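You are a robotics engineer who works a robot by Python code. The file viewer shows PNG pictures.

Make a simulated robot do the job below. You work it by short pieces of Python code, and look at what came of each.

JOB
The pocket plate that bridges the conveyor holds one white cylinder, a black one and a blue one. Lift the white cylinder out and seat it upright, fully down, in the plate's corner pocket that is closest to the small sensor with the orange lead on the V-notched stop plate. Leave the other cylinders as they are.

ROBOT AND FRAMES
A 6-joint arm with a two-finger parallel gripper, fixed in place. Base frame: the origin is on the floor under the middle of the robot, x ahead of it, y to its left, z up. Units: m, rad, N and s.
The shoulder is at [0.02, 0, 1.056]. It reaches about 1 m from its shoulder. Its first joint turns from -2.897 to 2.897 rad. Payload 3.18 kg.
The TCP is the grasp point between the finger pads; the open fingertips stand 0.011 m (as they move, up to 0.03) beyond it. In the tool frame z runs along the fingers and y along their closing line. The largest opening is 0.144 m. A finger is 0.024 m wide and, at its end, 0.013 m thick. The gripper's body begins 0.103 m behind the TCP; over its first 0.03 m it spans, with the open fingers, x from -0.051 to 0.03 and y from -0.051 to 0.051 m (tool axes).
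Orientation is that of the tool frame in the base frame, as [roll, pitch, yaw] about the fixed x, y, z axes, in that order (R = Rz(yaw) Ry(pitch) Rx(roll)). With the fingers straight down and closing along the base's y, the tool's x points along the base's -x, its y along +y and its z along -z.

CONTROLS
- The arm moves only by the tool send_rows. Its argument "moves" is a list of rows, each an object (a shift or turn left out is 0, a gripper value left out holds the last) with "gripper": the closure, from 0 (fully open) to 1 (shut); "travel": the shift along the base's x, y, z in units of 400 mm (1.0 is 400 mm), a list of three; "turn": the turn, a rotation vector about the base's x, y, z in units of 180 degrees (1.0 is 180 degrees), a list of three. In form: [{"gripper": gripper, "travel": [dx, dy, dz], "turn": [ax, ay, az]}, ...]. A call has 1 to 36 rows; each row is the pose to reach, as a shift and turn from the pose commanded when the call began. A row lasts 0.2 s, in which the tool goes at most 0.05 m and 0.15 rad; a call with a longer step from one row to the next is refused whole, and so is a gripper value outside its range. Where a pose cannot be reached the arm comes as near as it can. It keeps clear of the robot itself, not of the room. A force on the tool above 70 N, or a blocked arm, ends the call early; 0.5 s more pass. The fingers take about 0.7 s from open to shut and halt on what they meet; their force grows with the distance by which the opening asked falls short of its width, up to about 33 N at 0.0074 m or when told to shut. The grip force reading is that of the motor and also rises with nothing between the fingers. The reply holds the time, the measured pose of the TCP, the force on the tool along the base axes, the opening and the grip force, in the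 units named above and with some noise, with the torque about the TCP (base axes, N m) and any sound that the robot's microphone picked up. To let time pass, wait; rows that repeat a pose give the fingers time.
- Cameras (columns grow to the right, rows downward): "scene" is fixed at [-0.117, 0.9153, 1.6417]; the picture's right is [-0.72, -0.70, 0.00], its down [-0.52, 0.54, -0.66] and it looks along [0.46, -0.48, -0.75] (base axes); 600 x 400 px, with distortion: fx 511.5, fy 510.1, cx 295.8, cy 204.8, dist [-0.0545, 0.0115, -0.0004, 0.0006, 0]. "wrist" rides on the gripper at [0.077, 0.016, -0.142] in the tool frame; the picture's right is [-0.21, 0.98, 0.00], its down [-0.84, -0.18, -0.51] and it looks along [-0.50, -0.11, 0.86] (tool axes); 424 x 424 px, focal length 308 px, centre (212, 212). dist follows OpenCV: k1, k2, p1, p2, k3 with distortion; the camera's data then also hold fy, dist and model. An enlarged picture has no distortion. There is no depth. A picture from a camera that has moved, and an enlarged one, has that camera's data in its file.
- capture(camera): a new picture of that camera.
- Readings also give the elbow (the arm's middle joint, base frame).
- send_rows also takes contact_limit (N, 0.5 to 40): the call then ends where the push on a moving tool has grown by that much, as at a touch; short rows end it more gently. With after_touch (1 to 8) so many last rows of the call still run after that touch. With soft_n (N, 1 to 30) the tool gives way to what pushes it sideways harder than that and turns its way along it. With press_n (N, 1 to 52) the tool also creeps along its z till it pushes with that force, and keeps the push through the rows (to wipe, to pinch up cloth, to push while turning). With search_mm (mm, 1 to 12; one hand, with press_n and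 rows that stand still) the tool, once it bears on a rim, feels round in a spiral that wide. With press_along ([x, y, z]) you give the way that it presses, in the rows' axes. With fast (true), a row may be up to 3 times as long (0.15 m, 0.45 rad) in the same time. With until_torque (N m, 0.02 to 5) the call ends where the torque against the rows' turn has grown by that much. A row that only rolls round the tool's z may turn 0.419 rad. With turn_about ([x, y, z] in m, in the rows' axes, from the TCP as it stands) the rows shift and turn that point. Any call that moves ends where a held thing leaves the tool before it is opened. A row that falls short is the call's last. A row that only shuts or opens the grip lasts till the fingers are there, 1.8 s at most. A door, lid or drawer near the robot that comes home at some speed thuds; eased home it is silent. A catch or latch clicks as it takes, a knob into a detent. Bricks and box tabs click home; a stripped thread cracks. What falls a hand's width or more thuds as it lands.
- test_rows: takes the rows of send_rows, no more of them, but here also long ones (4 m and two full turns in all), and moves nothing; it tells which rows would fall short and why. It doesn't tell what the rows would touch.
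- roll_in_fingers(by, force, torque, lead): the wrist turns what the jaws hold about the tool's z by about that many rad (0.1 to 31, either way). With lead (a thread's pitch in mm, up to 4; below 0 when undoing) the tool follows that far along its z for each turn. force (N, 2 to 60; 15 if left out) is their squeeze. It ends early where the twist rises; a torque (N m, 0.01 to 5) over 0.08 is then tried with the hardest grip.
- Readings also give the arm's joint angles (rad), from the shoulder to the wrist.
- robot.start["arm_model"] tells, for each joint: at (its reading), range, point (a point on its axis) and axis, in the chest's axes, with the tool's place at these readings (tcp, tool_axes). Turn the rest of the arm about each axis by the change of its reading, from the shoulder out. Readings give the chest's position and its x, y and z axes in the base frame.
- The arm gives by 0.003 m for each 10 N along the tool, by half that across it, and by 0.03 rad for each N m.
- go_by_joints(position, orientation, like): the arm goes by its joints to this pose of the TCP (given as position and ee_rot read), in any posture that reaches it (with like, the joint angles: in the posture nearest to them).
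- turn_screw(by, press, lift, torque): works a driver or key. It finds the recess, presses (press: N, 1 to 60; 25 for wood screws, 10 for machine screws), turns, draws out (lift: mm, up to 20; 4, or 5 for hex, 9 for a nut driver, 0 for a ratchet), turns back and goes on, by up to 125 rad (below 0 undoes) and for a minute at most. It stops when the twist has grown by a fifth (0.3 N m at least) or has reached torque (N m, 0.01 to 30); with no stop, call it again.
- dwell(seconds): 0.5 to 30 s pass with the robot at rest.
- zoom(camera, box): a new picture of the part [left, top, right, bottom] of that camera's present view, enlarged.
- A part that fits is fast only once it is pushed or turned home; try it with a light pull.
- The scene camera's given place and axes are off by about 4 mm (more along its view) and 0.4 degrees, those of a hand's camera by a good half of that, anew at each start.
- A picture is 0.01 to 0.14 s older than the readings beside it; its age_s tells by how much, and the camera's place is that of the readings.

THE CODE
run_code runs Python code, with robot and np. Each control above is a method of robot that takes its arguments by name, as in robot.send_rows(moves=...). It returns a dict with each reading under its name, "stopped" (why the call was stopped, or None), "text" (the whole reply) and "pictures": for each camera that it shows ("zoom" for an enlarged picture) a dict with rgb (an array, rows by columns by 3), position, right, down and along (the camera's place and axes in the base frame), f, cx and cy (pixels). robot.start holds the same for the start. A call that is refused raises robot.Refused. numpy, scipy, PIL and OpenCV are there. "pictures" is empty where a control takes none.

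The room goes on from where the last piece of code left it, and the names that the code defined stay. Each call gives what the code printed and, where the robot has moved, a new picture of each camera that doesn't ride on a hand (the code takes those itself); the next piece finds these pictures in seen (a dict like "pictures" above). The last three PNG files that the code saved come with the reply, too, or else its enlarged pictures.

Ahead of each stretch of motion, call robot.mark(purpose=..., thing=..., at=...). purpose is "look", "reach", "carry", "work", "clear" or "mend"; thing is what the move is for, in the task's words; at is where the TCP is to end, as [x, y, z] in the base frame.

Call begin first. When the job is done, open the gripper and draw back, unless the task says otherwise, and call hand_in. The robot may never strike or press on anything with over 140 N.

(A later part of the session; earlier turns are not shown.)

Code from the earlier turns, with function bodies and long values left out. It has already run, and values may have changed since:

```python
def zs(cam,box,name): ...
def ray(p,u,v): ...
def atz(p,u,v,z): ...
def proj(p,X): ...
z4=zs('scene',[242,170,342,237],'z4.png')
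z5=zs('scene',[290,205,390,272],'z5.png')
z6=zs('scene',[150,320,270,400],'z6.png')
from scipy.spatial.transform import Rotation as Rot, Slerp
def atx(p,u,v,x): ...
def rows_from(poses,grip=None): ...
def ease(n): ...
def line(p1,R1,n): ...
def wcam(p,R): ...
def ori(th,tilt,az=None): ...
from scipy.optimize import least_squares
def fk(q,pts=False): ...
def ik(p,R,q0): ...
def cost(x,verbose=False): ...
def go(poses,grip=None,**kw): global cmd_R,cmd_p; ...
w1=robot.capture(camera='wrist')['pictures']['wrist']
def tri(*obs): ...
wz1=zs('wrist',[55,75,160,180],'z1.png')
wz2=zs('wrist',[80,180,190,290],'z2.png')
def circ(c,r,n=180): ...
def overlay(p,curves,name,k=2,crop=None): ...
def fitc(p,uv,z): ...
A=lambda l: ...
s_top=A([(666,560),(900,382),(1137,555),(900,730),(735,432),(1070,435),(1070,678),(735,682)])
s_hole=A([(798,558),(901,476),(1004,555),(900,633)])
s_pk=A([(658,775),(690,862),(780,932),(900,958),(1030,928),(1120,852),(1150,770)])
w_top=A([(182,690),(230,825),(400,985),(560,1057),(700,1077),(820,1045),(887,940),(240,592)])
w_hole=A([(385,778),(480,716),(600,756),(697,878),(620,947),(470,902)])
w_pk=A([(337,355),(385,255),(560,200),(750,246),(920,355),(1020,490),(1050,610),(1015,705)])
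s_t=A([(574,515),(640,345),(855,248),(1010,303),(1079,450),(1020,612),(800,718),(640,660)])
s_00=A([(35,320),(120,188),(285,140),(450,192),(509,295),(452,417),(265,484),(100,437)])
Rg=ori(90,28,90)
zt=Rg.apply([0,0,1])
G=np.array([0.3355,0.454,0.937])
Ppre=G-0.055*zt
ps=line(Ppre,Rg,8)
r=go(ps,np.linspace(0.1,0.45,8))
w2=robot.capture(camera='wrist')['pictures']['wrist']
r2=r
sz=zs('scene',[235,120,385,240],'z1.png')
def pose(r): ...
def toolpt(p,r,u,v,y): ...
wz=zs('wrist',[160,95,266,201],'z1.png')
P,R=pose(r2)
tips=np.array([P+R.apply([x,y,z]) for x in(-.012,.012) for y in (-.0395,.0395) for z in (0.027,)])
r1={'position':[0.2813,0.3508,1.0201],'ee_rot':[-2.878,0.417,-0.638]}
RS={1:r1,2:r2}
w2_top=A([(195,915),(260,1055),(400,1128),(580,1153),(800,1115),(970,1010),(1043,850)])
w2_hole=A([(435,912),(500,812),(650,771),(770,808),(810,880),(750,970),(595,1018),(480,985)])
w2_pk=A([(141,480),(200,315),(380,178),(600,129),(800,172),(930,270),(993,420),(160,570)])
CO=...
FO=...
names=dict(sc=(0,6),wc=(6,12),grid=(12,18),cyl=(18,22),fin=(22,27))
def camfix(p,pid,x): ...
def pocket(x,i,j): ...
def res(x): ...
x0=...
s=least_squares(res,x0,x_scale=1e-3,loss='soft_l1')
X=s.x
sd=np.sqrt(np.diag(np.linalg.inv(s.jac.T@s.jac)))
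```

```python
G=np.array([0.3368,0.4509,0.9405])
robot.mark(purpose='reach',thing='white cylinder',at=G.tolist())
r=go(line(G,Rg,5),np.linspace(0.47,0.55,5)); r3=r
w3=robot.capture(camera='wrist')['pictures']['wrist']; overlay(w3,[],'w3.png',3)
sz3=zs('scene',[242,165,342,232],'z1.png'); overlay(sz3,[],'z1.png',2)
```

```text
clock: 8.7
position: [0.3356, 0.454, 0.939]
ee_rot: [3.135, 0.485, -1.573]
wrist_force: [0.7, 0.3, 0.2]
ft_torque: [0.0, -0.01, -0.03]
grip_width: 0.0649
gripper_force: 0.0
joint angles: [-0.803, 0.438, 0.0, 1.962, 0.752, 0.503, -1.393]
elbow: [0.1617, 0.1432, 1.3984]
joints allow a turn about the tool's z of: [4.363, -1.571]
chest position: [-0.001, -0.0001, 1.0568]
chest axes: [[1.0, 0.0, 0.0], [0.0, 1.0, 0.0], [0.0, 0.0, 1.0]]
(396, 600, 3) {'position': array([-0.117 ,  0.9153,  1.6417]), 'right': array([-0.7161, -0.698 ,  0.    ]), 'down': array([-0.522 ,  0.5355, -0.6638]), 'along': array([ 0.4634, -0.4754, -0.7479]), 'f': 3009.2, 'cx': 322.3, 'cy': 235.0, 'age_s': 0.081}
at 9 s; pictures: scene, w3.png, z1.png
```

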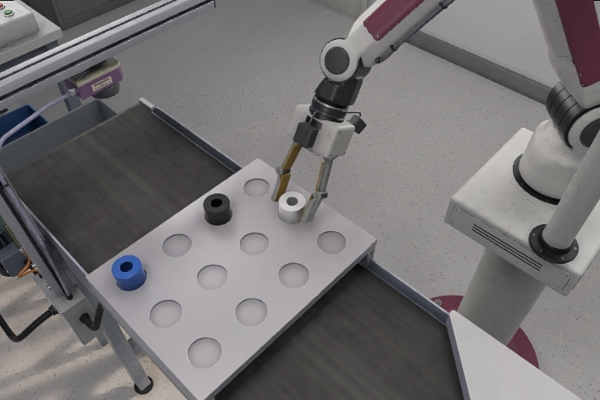

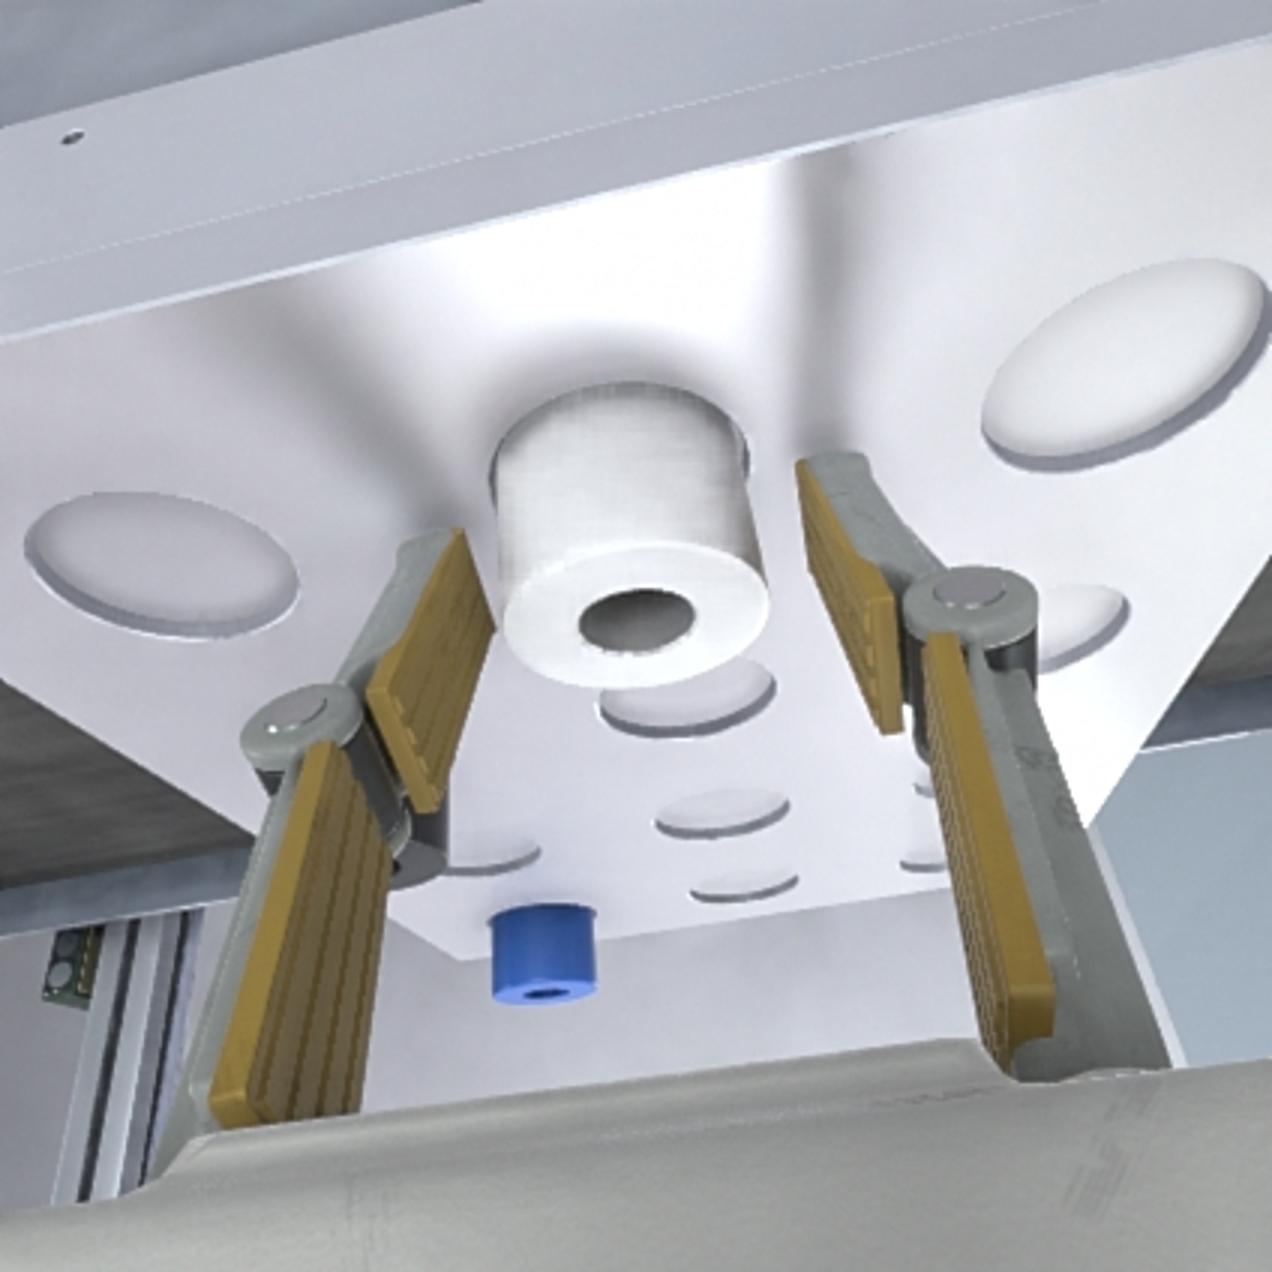

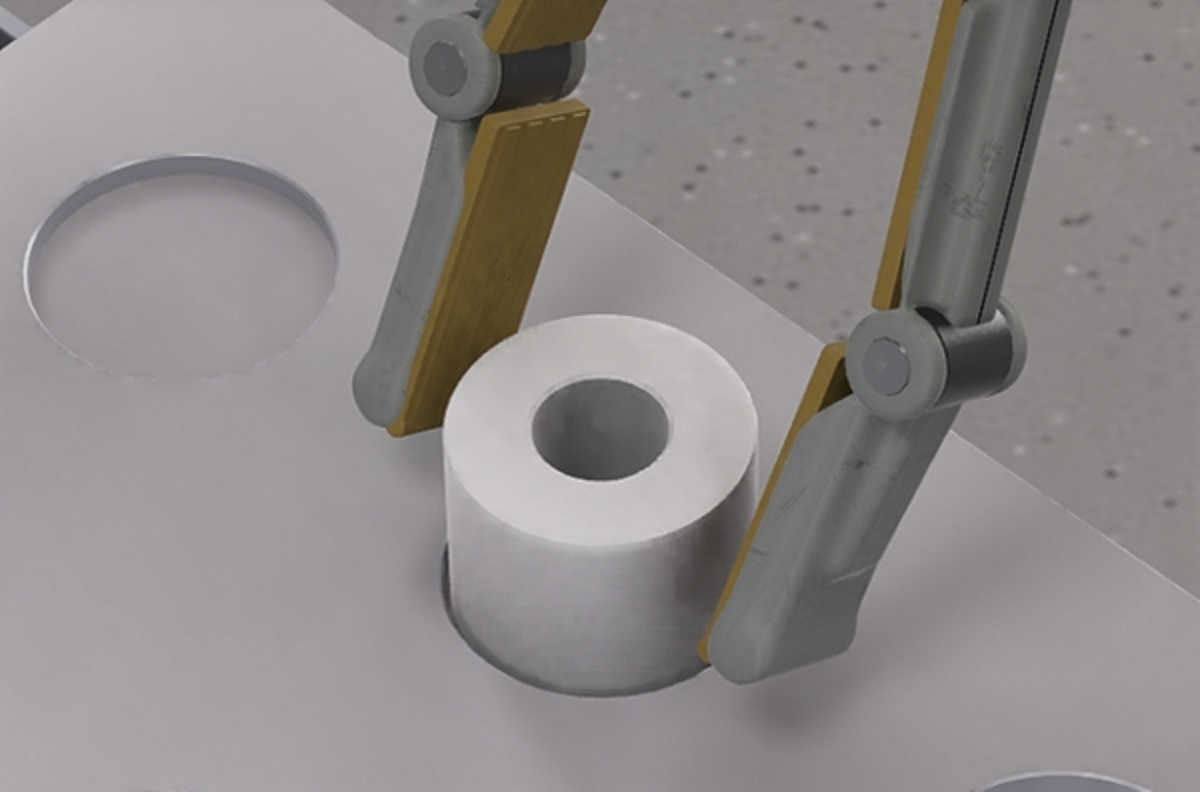

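```python
RS[3]=r3
CO+=[(w3,3,'top',(0,0),A([(504,628),(545,673),(620,689),(715,665),(770,602)])),
     (w3,3,'hole',(0,0),A([(579,626),(642,589),(696,615),(630,652)])),
     (w3,3,'pk',(0,0),A([(489,482),(540,407),(628,380),(712,401),(750,458)])),
     (w3,3,'pk',(1,0),A([(23,545),(122,491),(301,585),(203,640)])),
     (w3,3,'pk',(-1,0),A([(980,420),(1202,258),(1050,472),(1200,412)])),
     (w3,3,'pk',(0,1),A([(598,709),(777,686),(665,740)])),
     (w3,3,'pk',(0,2),A([(654,822),(790,804),(700,839),(740,787)])),
     (w3,3,'pk',(0,3),A([(690,892),(798,878),(722,902)]))]
s=least_squares(res,np.r_[X,np.zeros(6)],x_scale=1e-3,loss='soft_l1'); X=s.x
for k,(a,b) in names.items(): print(k,X[a:b].round(4))
print(X[27:].round(4),np.std(s.fun)); print(pocket(X,0,0),pocket(X,-1,3))
P,R=pose(r3); P=P+X[39:42]; R=Rot.from_rotvec(X[42:45])*R
for h in (0,0.01,0.02,0.0345): print(h,R.inv().apply(pocket(X,0,0)+[0,0,h]-P).round(4))
print(tri((camfix(w3,3,X),494/3,627/3),(camfix(sz3,0,X),400/2,436/2)),tri((camfix(w3,3,X),808/3,565/3),(camfix(sz3,0,X),697/2,652/2)))
```

```text
sc [ 0.0022  0.0023  0.0058  0.0025 -0.0048 -0.0079]
wc [-0.0008 -0.0012 -0.0006  0.0006 -0.0006 -0.0013]
grid [0.3374 0.4618 0.9018 0.0013 0.1004 0.1004]
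cyl [0.0347 0.025  0.0111 0.027 ]
fin [ 0.0115  0.0401  0.0235 -0.033   0.0421]
[ 0.0014 -0.0002 -0.0002 -0.0009 -0.0006 -0.0004 -0.0009  0.0005 -0.0002
  0.0001 -0.001   0.0001 -0.0001 -0.0002  0.0005  0.0012  0.0008  0.0008] 0.7256529280172497
[0.33742769 0.46179607 0.90183947] [0.2366787  0.76288198 0.90183947]
0 [ 0.0105 -0.0021  0.037 ]
0.01 [ 0.0058 -0.0021  0.0282]
0.02 [ 0.0012 -0.002   0.0194]
0.0345 [-0.0056 -0.0019  0.0065]
(array([0.36942288, 0.47600026, 0.92184147]), [0.0002, 0.0002]) (array([0.30296417, 0.47582446, 0.92158813]), [0.0, 0.0])
at 9 s; pictures: none, as the robot has not moved
```

```python
G2=G+[0.0017,0,0]
robot.mark(purpose='reach',thing='white cylinder',at=G2.tolist())
r=go([(G2,Rg)]*3,[0.6,0.67,0.8]); r4=r
w4=robot.capture(camera='wrist')['pictures']['wrist']; overlay(w4,[],'w3.png',2)
wz4=zs('wrist',[140,110,281,251],'z2.png'); overlay(wz4,[],'z2.png',3)
sz4=zs('scene',[242,165,342,232],'z1.png'); overlay(sz4,[],'z1.png',2)
```

```text
clock: 10.1
position: [0.339, 0.453, 0.9401]
ee_rot: [3.137, 0.488, -1.572]
wrist_force: [0.0, 0.2, 0.8]
mean force: [-0.23, -0.1, -0.04]
ft_torque: [0.01, 0.03, -0.01]
grip_width: 0.05
gripper_force: 32.0
joint angles: [-0.798, 0.436, 0.0, 1.96, 0.752, 0.506, -1.398]
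elbow: [0.1589, 0.1442, 1.3966]
joints allow a turn about the tool's z of: [4.363, -1.571]
chest position: [-0.001, -0.0001, 1.0568]
chest axes: [[1.0, 0.0, 0.0], [0.0, 1.0, 0.0], [0.0, 0.0, 1.0]]
(424, 424, 3) {'position': array([0.3217, 0.3168, 1.0299]), 'right': array([-0.9777,  0.1827,  0.1034]), 'down': array([0.1837, 0.5059, 0.8428]), 'along': array([ 0.1017,  0.843 , -0.5282]), 'f': 926.2, 'cx': 216.5, 'cy': 306.7, 'age_s': 0.078}
(396, 600, 3) {'position': array([-0.117 ,  0.9153,  1.6417]), 'right': array([-0.7161, -0.698 ,  0.    ]), 'down': array([-0.522 ,  0.5355, -0.6638]), 'along': array([ 0.4634, -0.4754, -0.7479]), 'f': 3009.2, 'cx': 322.3, 'cy': 235.0, 'age_s': 0.103}
at 10 s; pictures: scene, w3.png, z2.png, z1.png
```

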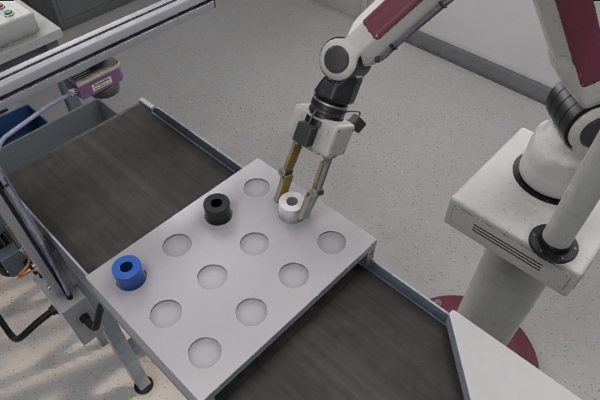

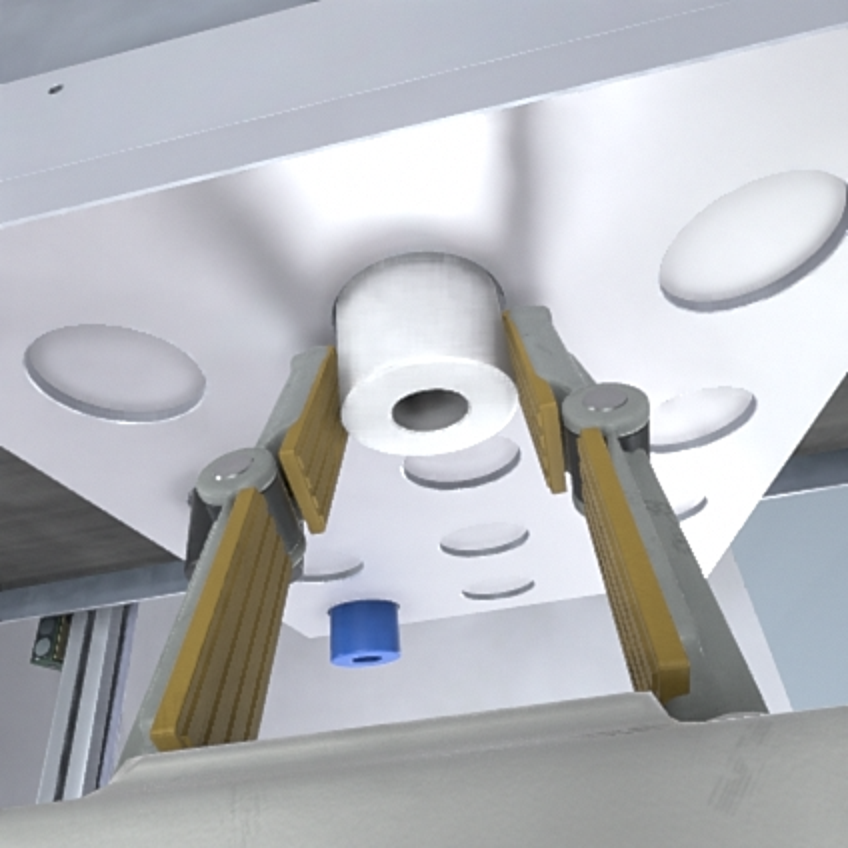

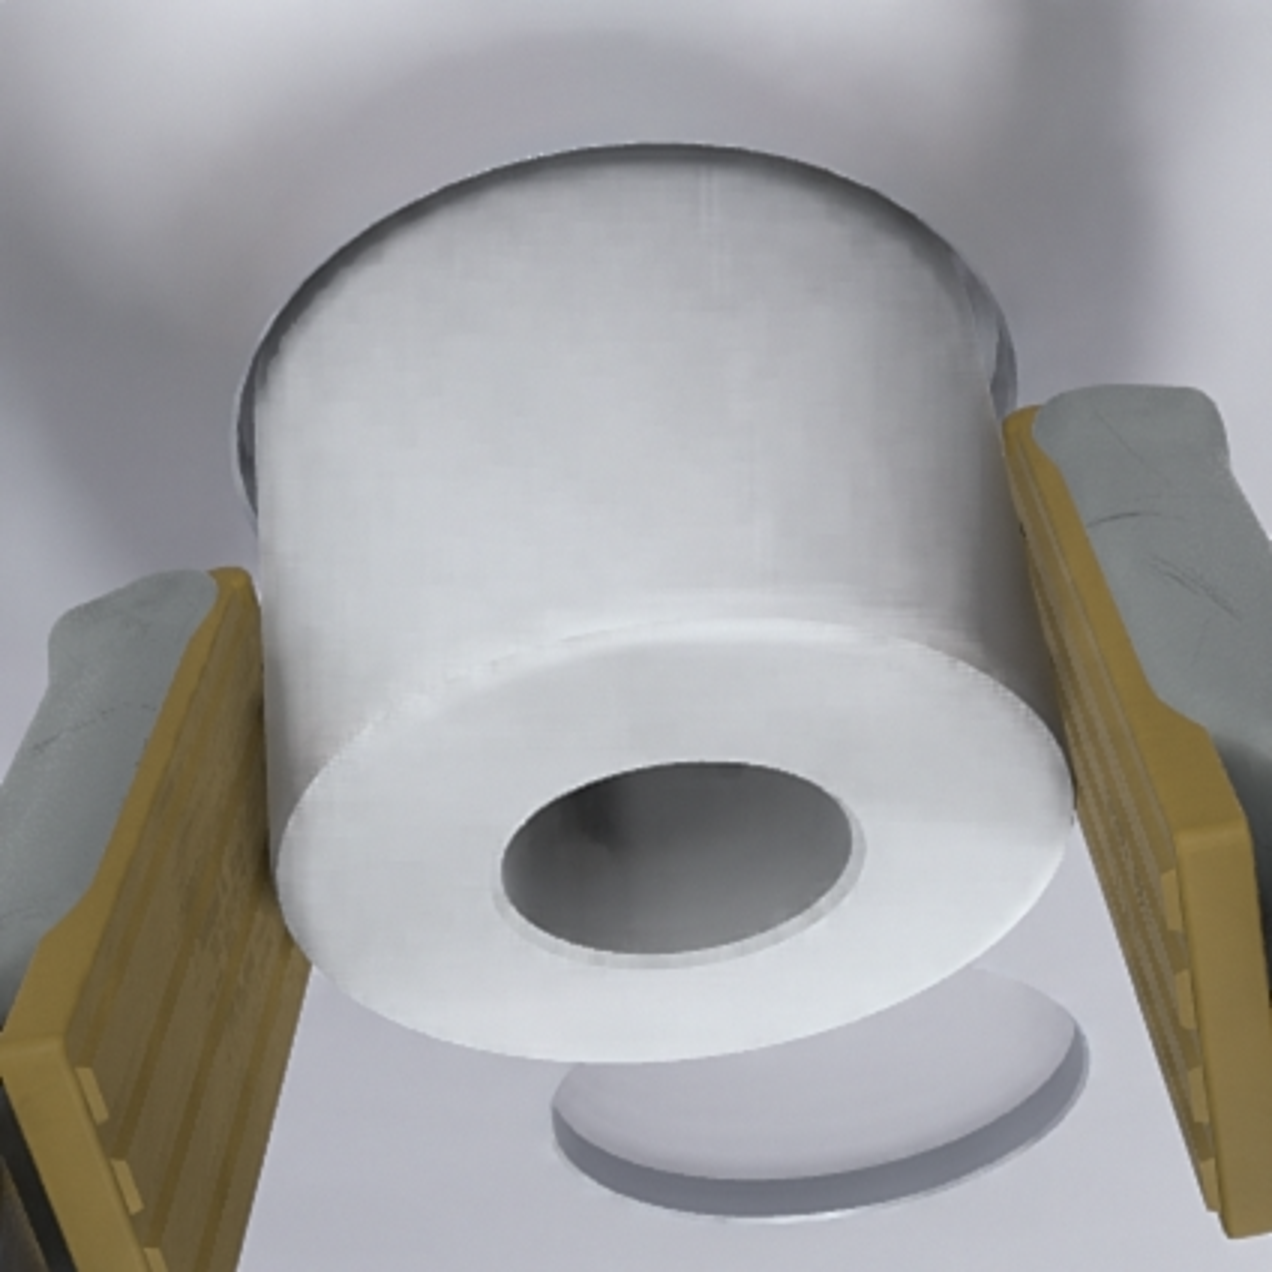

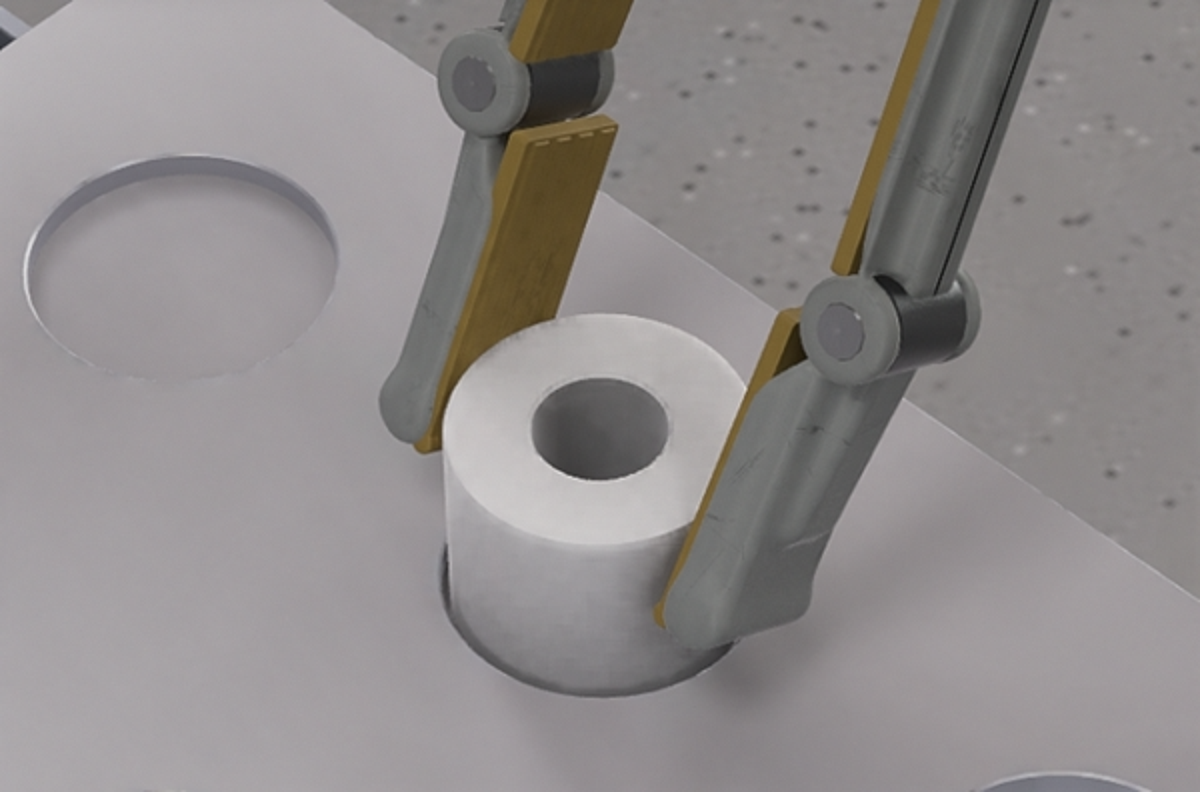

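```python
D=pocket(X,-1,3)-pocket(X,0,0); D*=0.1001/X[16]; print(D)
Tg=G2+D
prof=[(0,0.004),(0,0.013),(0.015,0.026),(0.07,0.037),(0.16,0.043),(0.28,0.046),(0.42,0.047),(0.56,0.047),(0.70,0.045),(0.82,0.041),(0.91,0.035),(0.97,0.027),(0.995,0.018),(1,0.012)]
ps=[(G2+D*a+[0,0,h],Rg) for a,h in prof]
t=robot.test_rows(moves=rows_from(ps))['text']; print(t)
if 'every row' in t:
    robot.mark(purpose='carry',thing='white cylinder',at=ps[-1][0].tolist())
    r=go(ps); r5=r
    wz5=zs('wrist',[140,110,281,251],'z2.png'); overlay(wz5,[],'z2.png',3)
    sz5=zs('scene',[150,300,270,380],'z1.png'); overlay(sz5,[],'z1.png',3)
```

```text
[-0.10049117  0.30031542  0.        ]
every row is in reach
clock: 12.0
position: [0.297, 0.5827, 0.9874]
ee_rot: [-3.14, 0.484, -1.568]
wrist_force: [-0.9, 0.3, 0.0]
ft_torque: [-0.04, -0.02, -0.02]
grip_width: 0.029
gripper_force: 0.1
joint angles: [-1.026, 0.534, 0.0, 1.616, 0.429, 0.613, -0.85]
elbow: [0.1415, 0.1982, 1.3744]
joints allow a turn about the tool's z of: [3.84, -2.094]
chest position: [-0.001, -0.0001, 1.0568]
chest axes: [[1.0, 0.0, 0.0], [0.0, 1.0, 0.0], [0.0, 0.0, 1.0]]
stopped in row 8: the held thing left the tool; the commanded pose is now the measured one
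(424, 424, 3) {'position': array([0.2787, 0.4469, 1.0764]), 'right': array([-0.9782,  0.1843,  0.095 ]), 'down': array([0.1778, 0.5101, 0.8415]), 'along': array([ 0.1067,  0.8401, -0.5319]), 'f': 926.2, 'cx': 216.5, 'cy': 306.7, 'age_s': 0.105}
(396, 600, 3) {'position': array([-0.117 ,  0.9153,  1.6417]), 'right': array([-0.7161, -0.698 ,  0.    ]), 'down': array([-0.522 ,  0.5355, -0.6638]), 'along': array([ 0.4634, -0.4754, -0.7479]), 'f': 2467.7, 'cx': 718.1, 'cy': -461.8, 'age_s': 0.097}
at 12 s; pictures: scene, z2.png, z1.png
```

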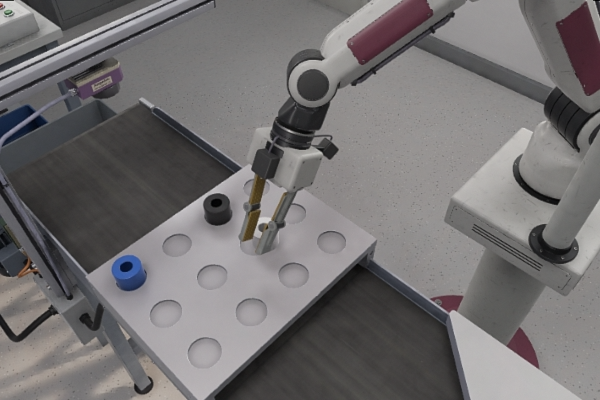

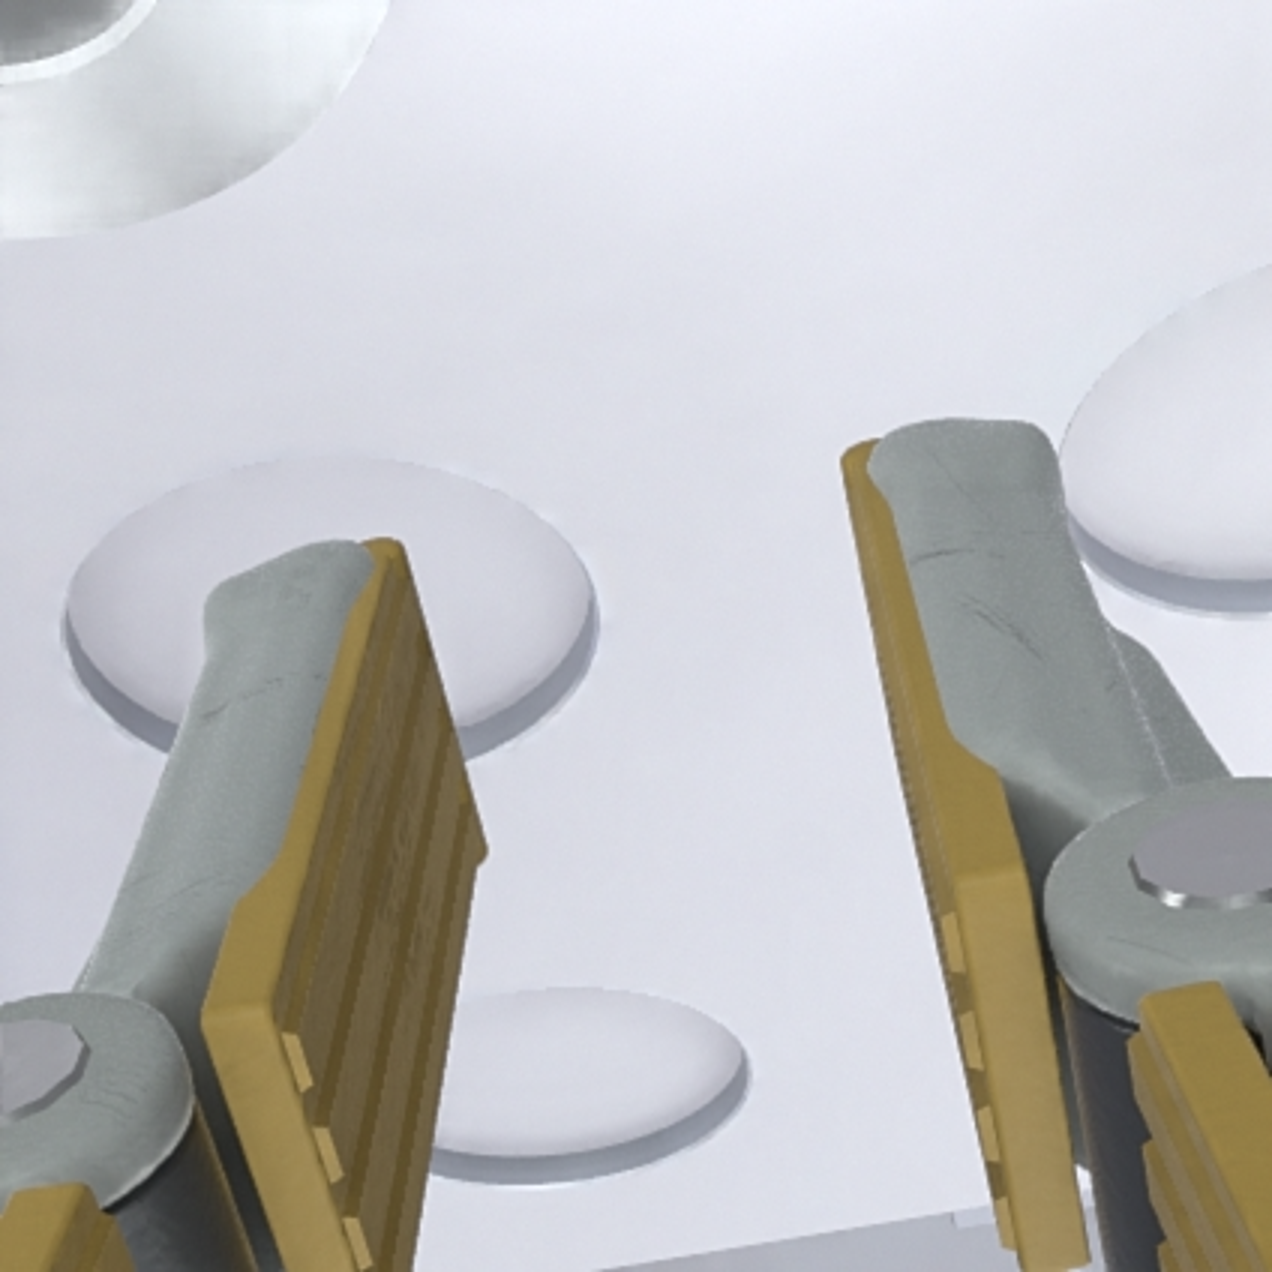

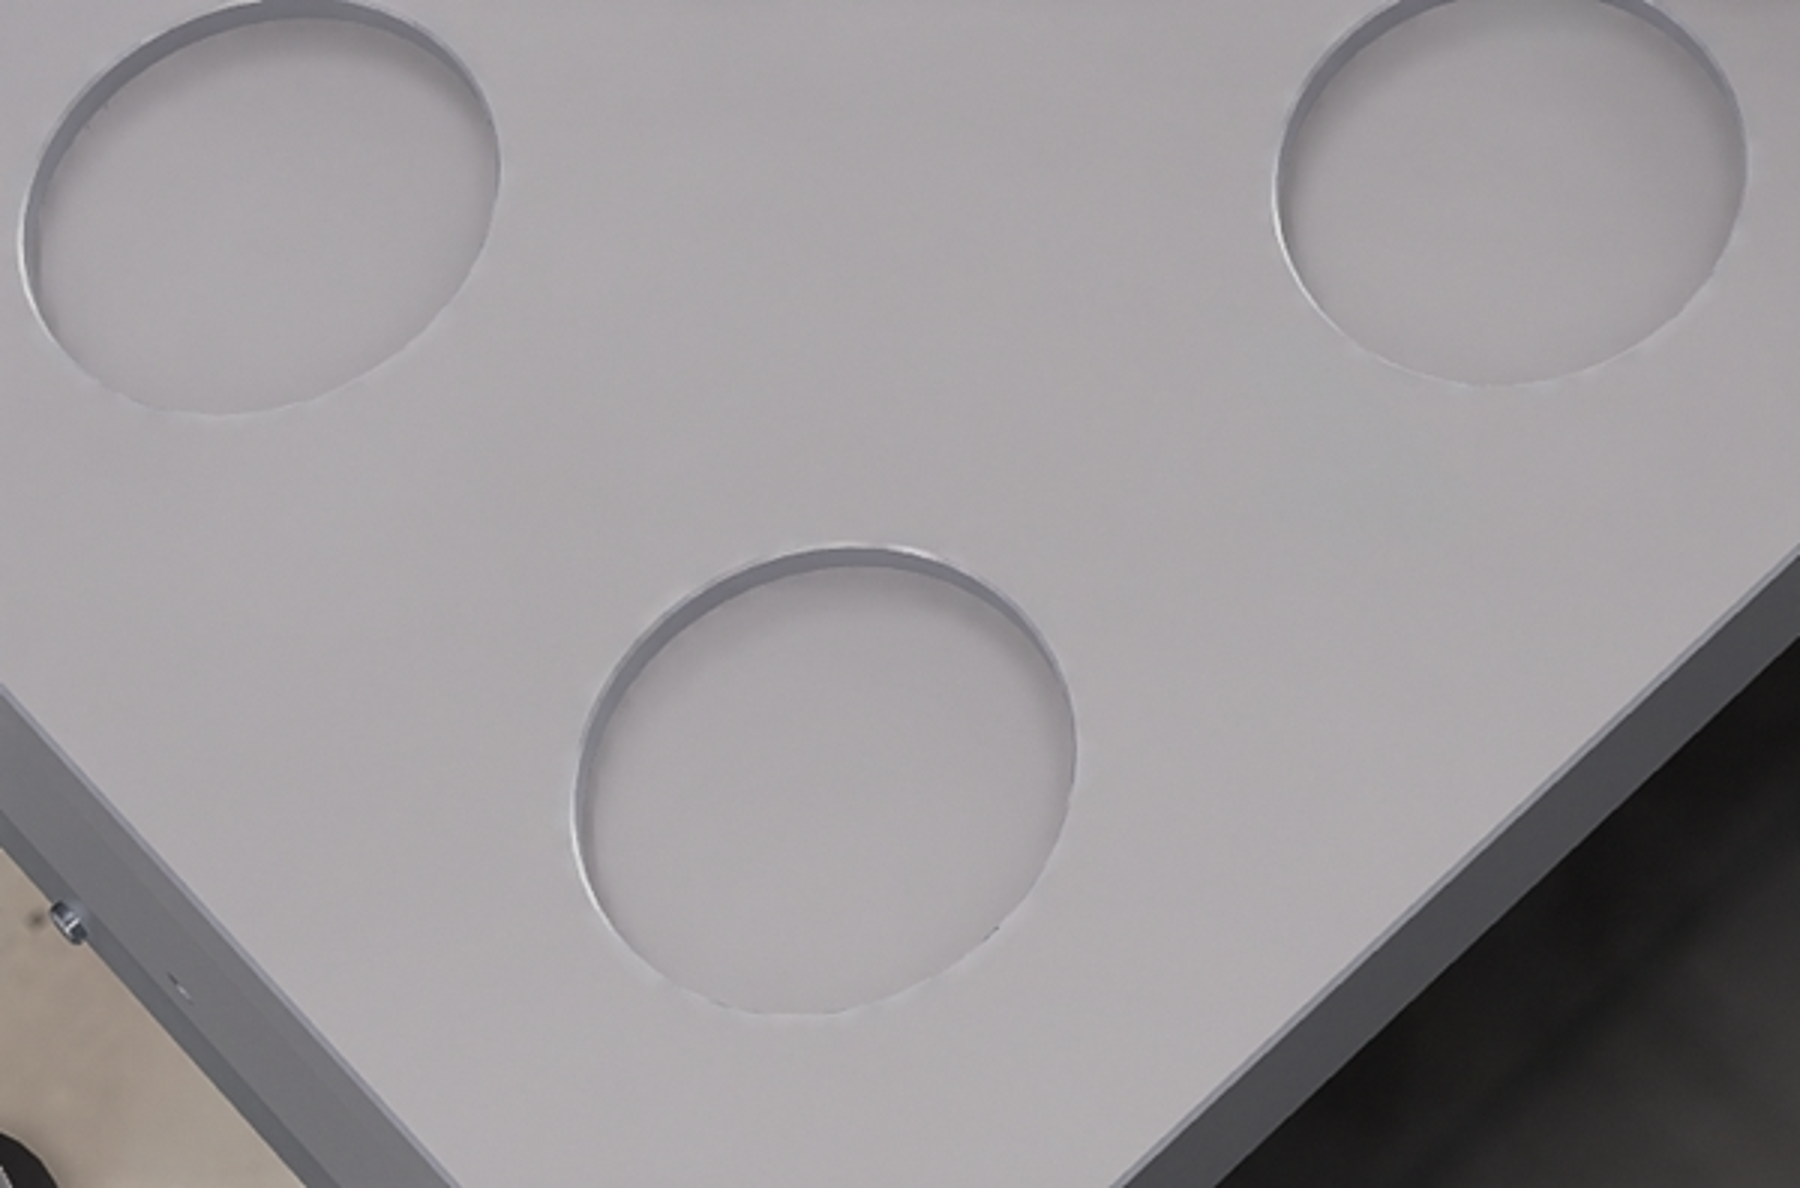

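```python
w5=robot.capture(camera='wrist')['pictures']['wrist']; overlay(w5,[],'w3.png',3)
wz5b=zs('wrist',[60,20,201,161],'z2.png'); overlay(wz5b,[],'z2.png',3)
sz5=zs('scene',[212,195,312,262],'z1.png'); overlay(sz5,[],'z1.png',3)
```

```text
(424, 424, 3) {'position': array([0.2787, 0.4469, 1.0764]), 'right': array([-0.9782,  0.1843,  0.095 ]), 'down': array([0.1778, 0.5101, 0.8415]), 'along': array([ 0.1067,  0.8401, -0.5319]), 'f': 926.2, 'cx': 457.1, 'cy': 577.4, 'age_s': 0.105}
(396, 600, 3) {'position': array([-0.117 ,  0.9153,  1.6417]), 'right': array([-0.7161, -0.698 ,  0.    ]), 'down': array([-0.522 ,  0.5355, -0.6638]), 'along': array([ 0.4634, -0.4754, -0.7479]), 'f': 3005.4, 'cx': 499.0, 'cy': 57.7, 'age_s': 0.097}
at 12 s; pictures: w3.png, z2.png, z1.png
```

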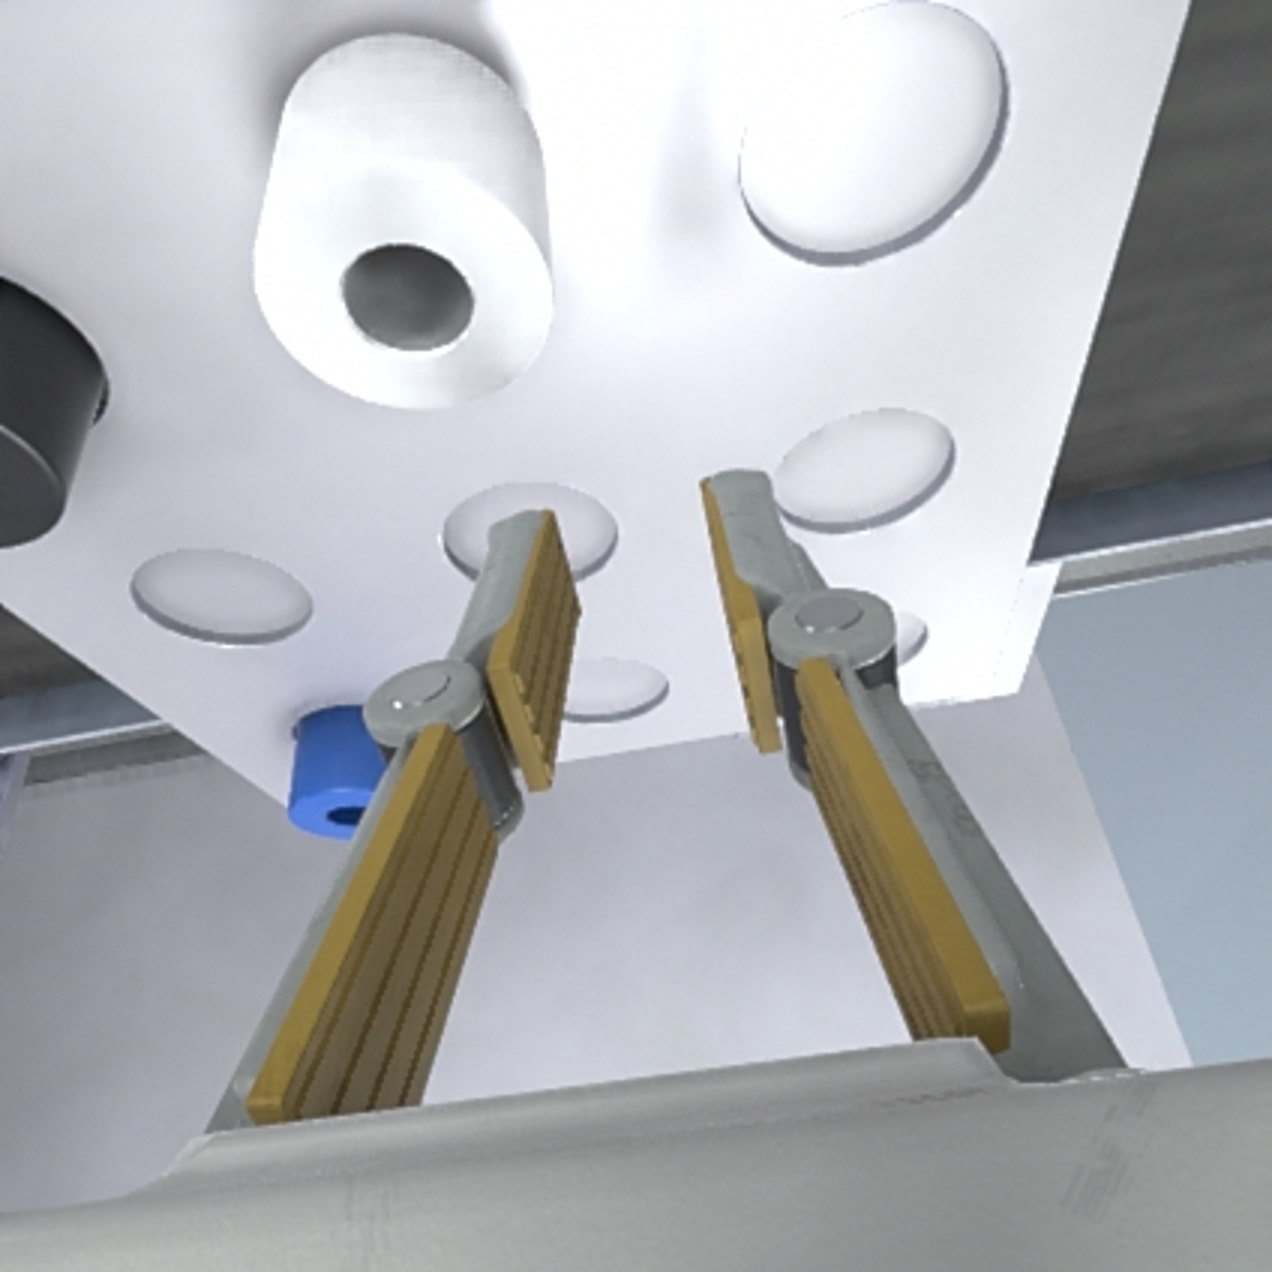

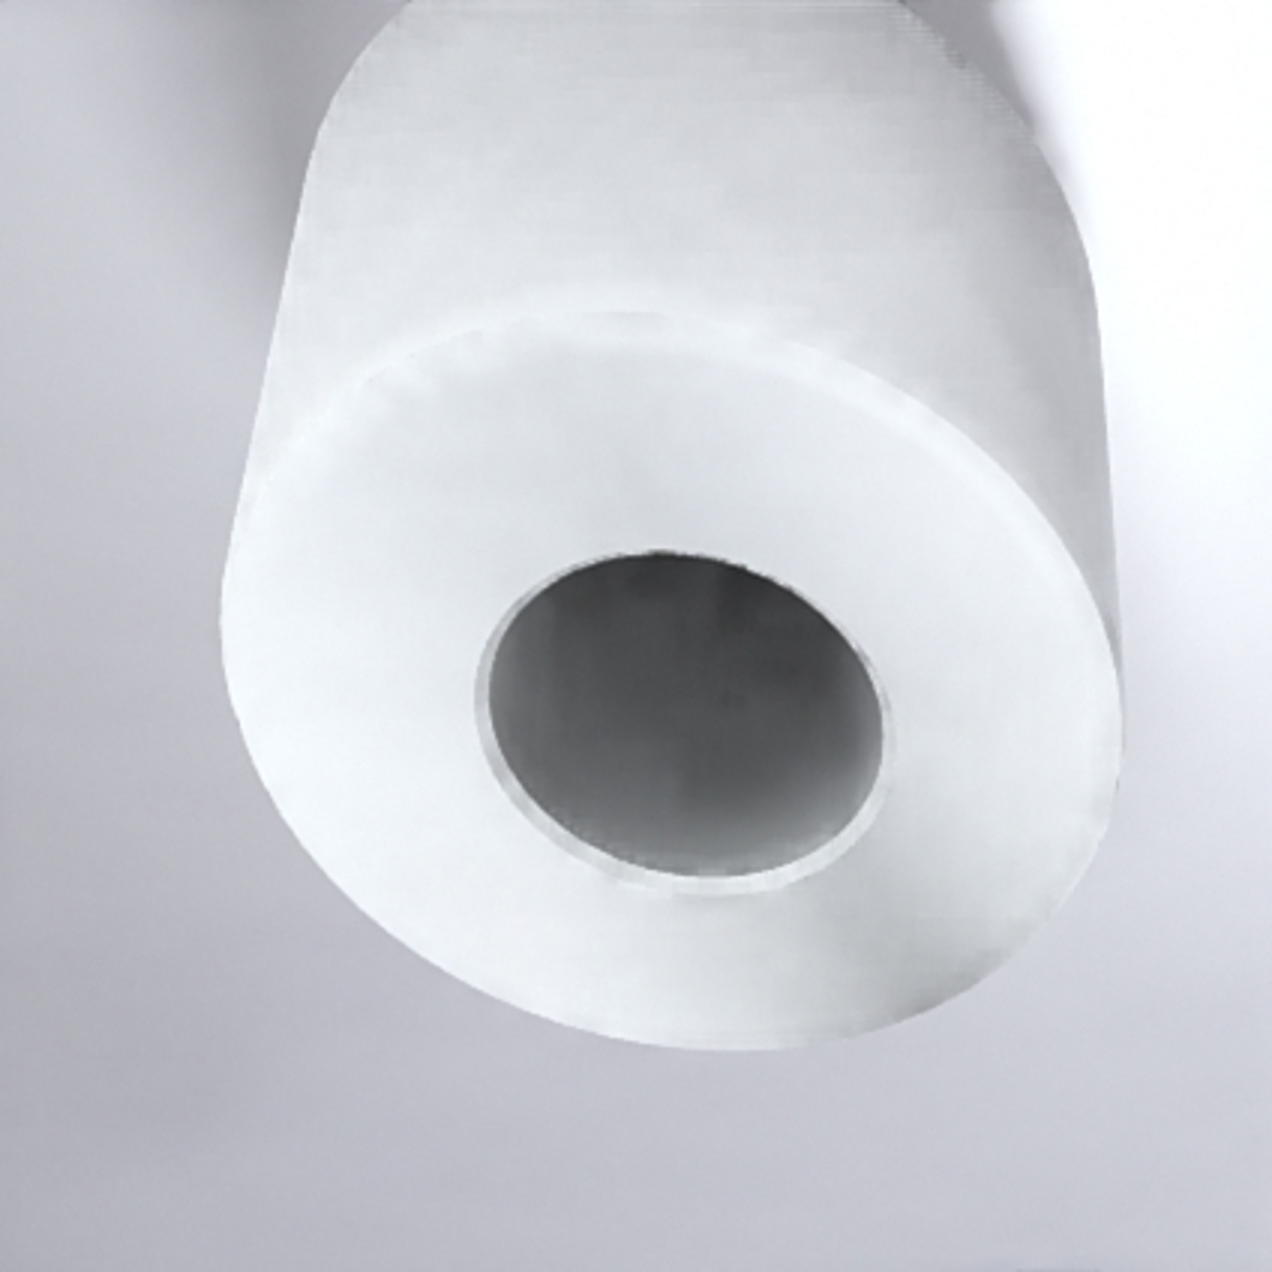

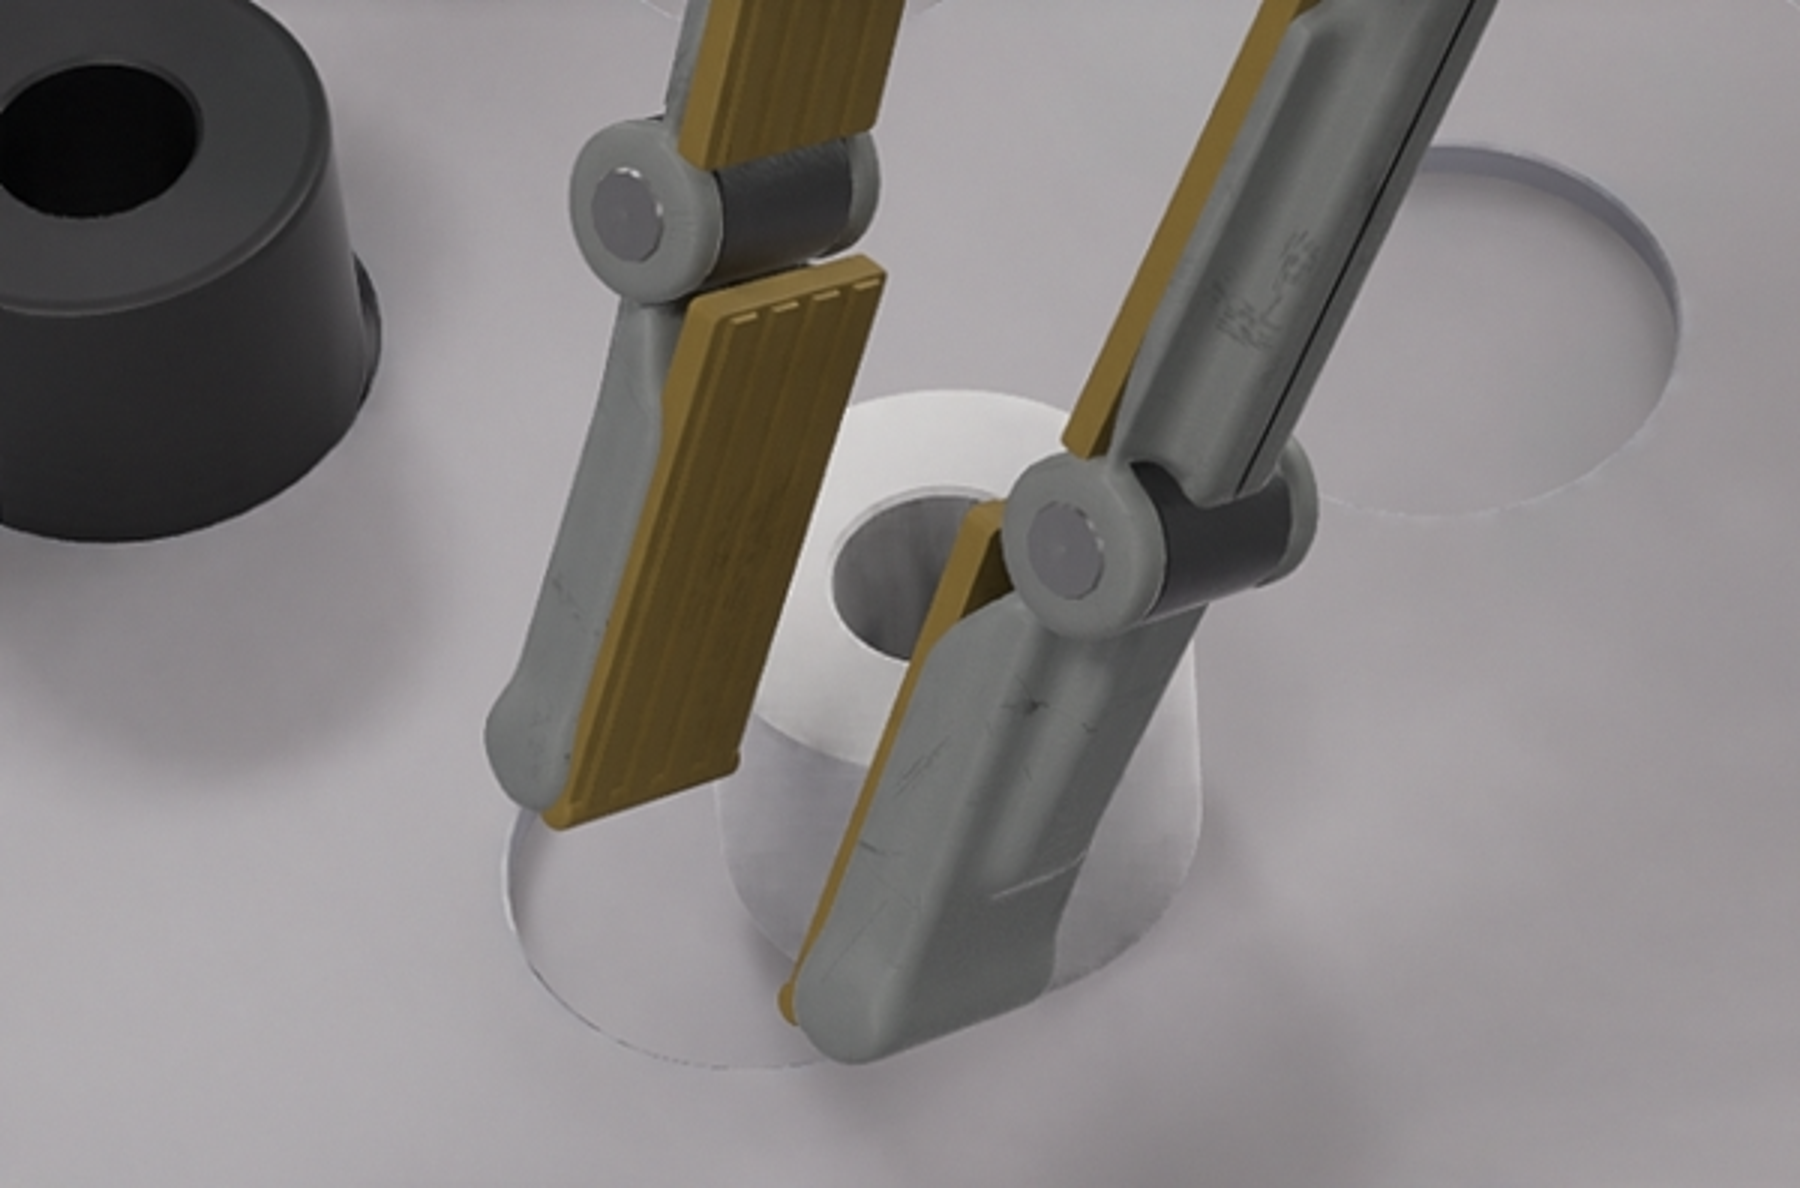

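```python
RS[4]=r5
CO+=[(w5,4,'pk',(-1,1),A([(738,172),(835,267),(1010,100),(950,214),(770,240)])),
     (w5,4,'pk',(1,2),A([(130,590),(205,548),(314,606),(242,646)])),
     (w5,4,'pk',(-1,2),A([(956,452),(893,408),(838,533)])),
     (wz5,4,'pk',(0,2),A([(60,625),(330,455),(601,620),(150,748),(490,756)])),
     (wz5,4,'pk',(0,3),A([(751,1065),(570,988),(515,1186)])),
     (sz5,0,'pk',(0,1),A([(501,875),(570,1012),(750,1070)])),
     (sz5,0,'pk',(0,0),A([(1465,142),(1684,315),(1440,517),(1610,462)]))]
s=least_squares(res,np.r_[X,np.zeros(6)],x_scale=1e-3,loss='soft_l1'); X=s.x
for k,(a,b) in names.items(): print(k,X[a:b].round(4))
print(X[27:].round(4),np.std(s.fun)); print(pocket(X,0,0),pocket(X,0,1),pocket(X,-1,3))
def cylcurves(y,n=360,H=0.04):
    R=Rot.from_rotvec([y[3],y[4],0]); c=np.array(y[:3])
    return {'top':c+R.apply(circ([0,0,0],0.025,n)),'hole':c+R.apply(circ([0,0,0],X[20],n)),'bot':c+R.apply(circ([0,0,-y[5]],0.025,n))}
def cdist(q,C,uv):
    e=proj(q,C); o=[]
    for p in uv:
        i=np.argmin(np.linalg.norm(e-p,axis=1)); t=e[(i+1)%len(e)]-e[i-1]; t/=np.linalg.norm(t); d=p-e[i]; o.append(d[0]*t[1]-d[1]*t[0])
    return o
def fitcyl(obs,y0):
    def f(y):
        cv=cylcurves(y); return np.concatenate([cdist(q,cv[k],uv) for q,k,uv in obs]+[[(y[5]-0.0385)/0.002]])
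    s=least_squares(f,y0,x_scale=1e-3,loss='soft_l1'); print(s.x.round(4),np.std(s.fun)); return s.x
qw=camfix(wz5b,4,X); qw0=camfix(w5,4,X); qs=camfix(sz5,0,X)
obs=[(qw,'top',A([(220,620),(262,785),(400,935),(560,1020),(740,1051),(930,1012),(1075,885),(1124,730)])),
     (qw,'hole',A([(487,695),(545,587),(665,550),(810,600),(885,735),(830,845),(705,880),(555,820)])),
     (qw0,'bot',A([(395,33),(330,50),(465,52),(290,92)])),(qw,'bot',A([(350,65),(1065,185),(960,55)])),
     (qs,'top',A([(950,389),(860,406),(1060,409),(770,725),(855,764)])),
     (qs,'hole',A([(831,580),(870,645),(945,492),(870,513)])),
     (qs,'bot',A([(745,905),(785,953),(1070,983),(1150,925),(1195,855)]))]
Y=fitcyl(obs,[0.325,0.545,0.941,0,0,0.0385])
cv=cylcurves(Y,90); overlay(qw0,list(cv.values())+[circ(pocket(X,0,1),0.027,60)],'w3.png',3); overlay(qs,list(cv.values())+[circ(pocket(X,0,1),0.027,60)],'z1.png',2)
```

```text
sc [ 0.0014  0.0018  0.0053  0.0024 -0.0046 -0.0063]
wc [-0.0008 -0.0012 -0.0005  0.0003 -0.0001 -0.0021]
grid [0.337  0.4619 0.9013 0.003  0.1003 0.1004]
cyl [0.0347 0.025  0.0111 0.027 ]
fin [ 0.0115  0.0401  0.0238 -0.0327  0.0421]
[ 0.0011 -0.0003 -0.0004 -0.0009 -0.0004  0.0001 -0.0013  0.0006 -0.0004
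  0.0001 -0.0008  0.0005 -0.0004 -0.0002  0.0002  0.0013  0.001   0.0013
  0.0004  0.      0.0005 -0.0006 -0.0004 -0.0009] 0.7367387978453004
[0.33702063 0.46194961 0.90128064] [0.33672367 0.5623519  0.90128064] [0.23581217 0.76285976 0.90128064]
[ 3.253e-01  5.446e-01  9.408e-01  1.700e-03 -1.000e-04  3.850e-02] 0.6673461913568485
at 12 s; pictures: w3.png, z1.png
```

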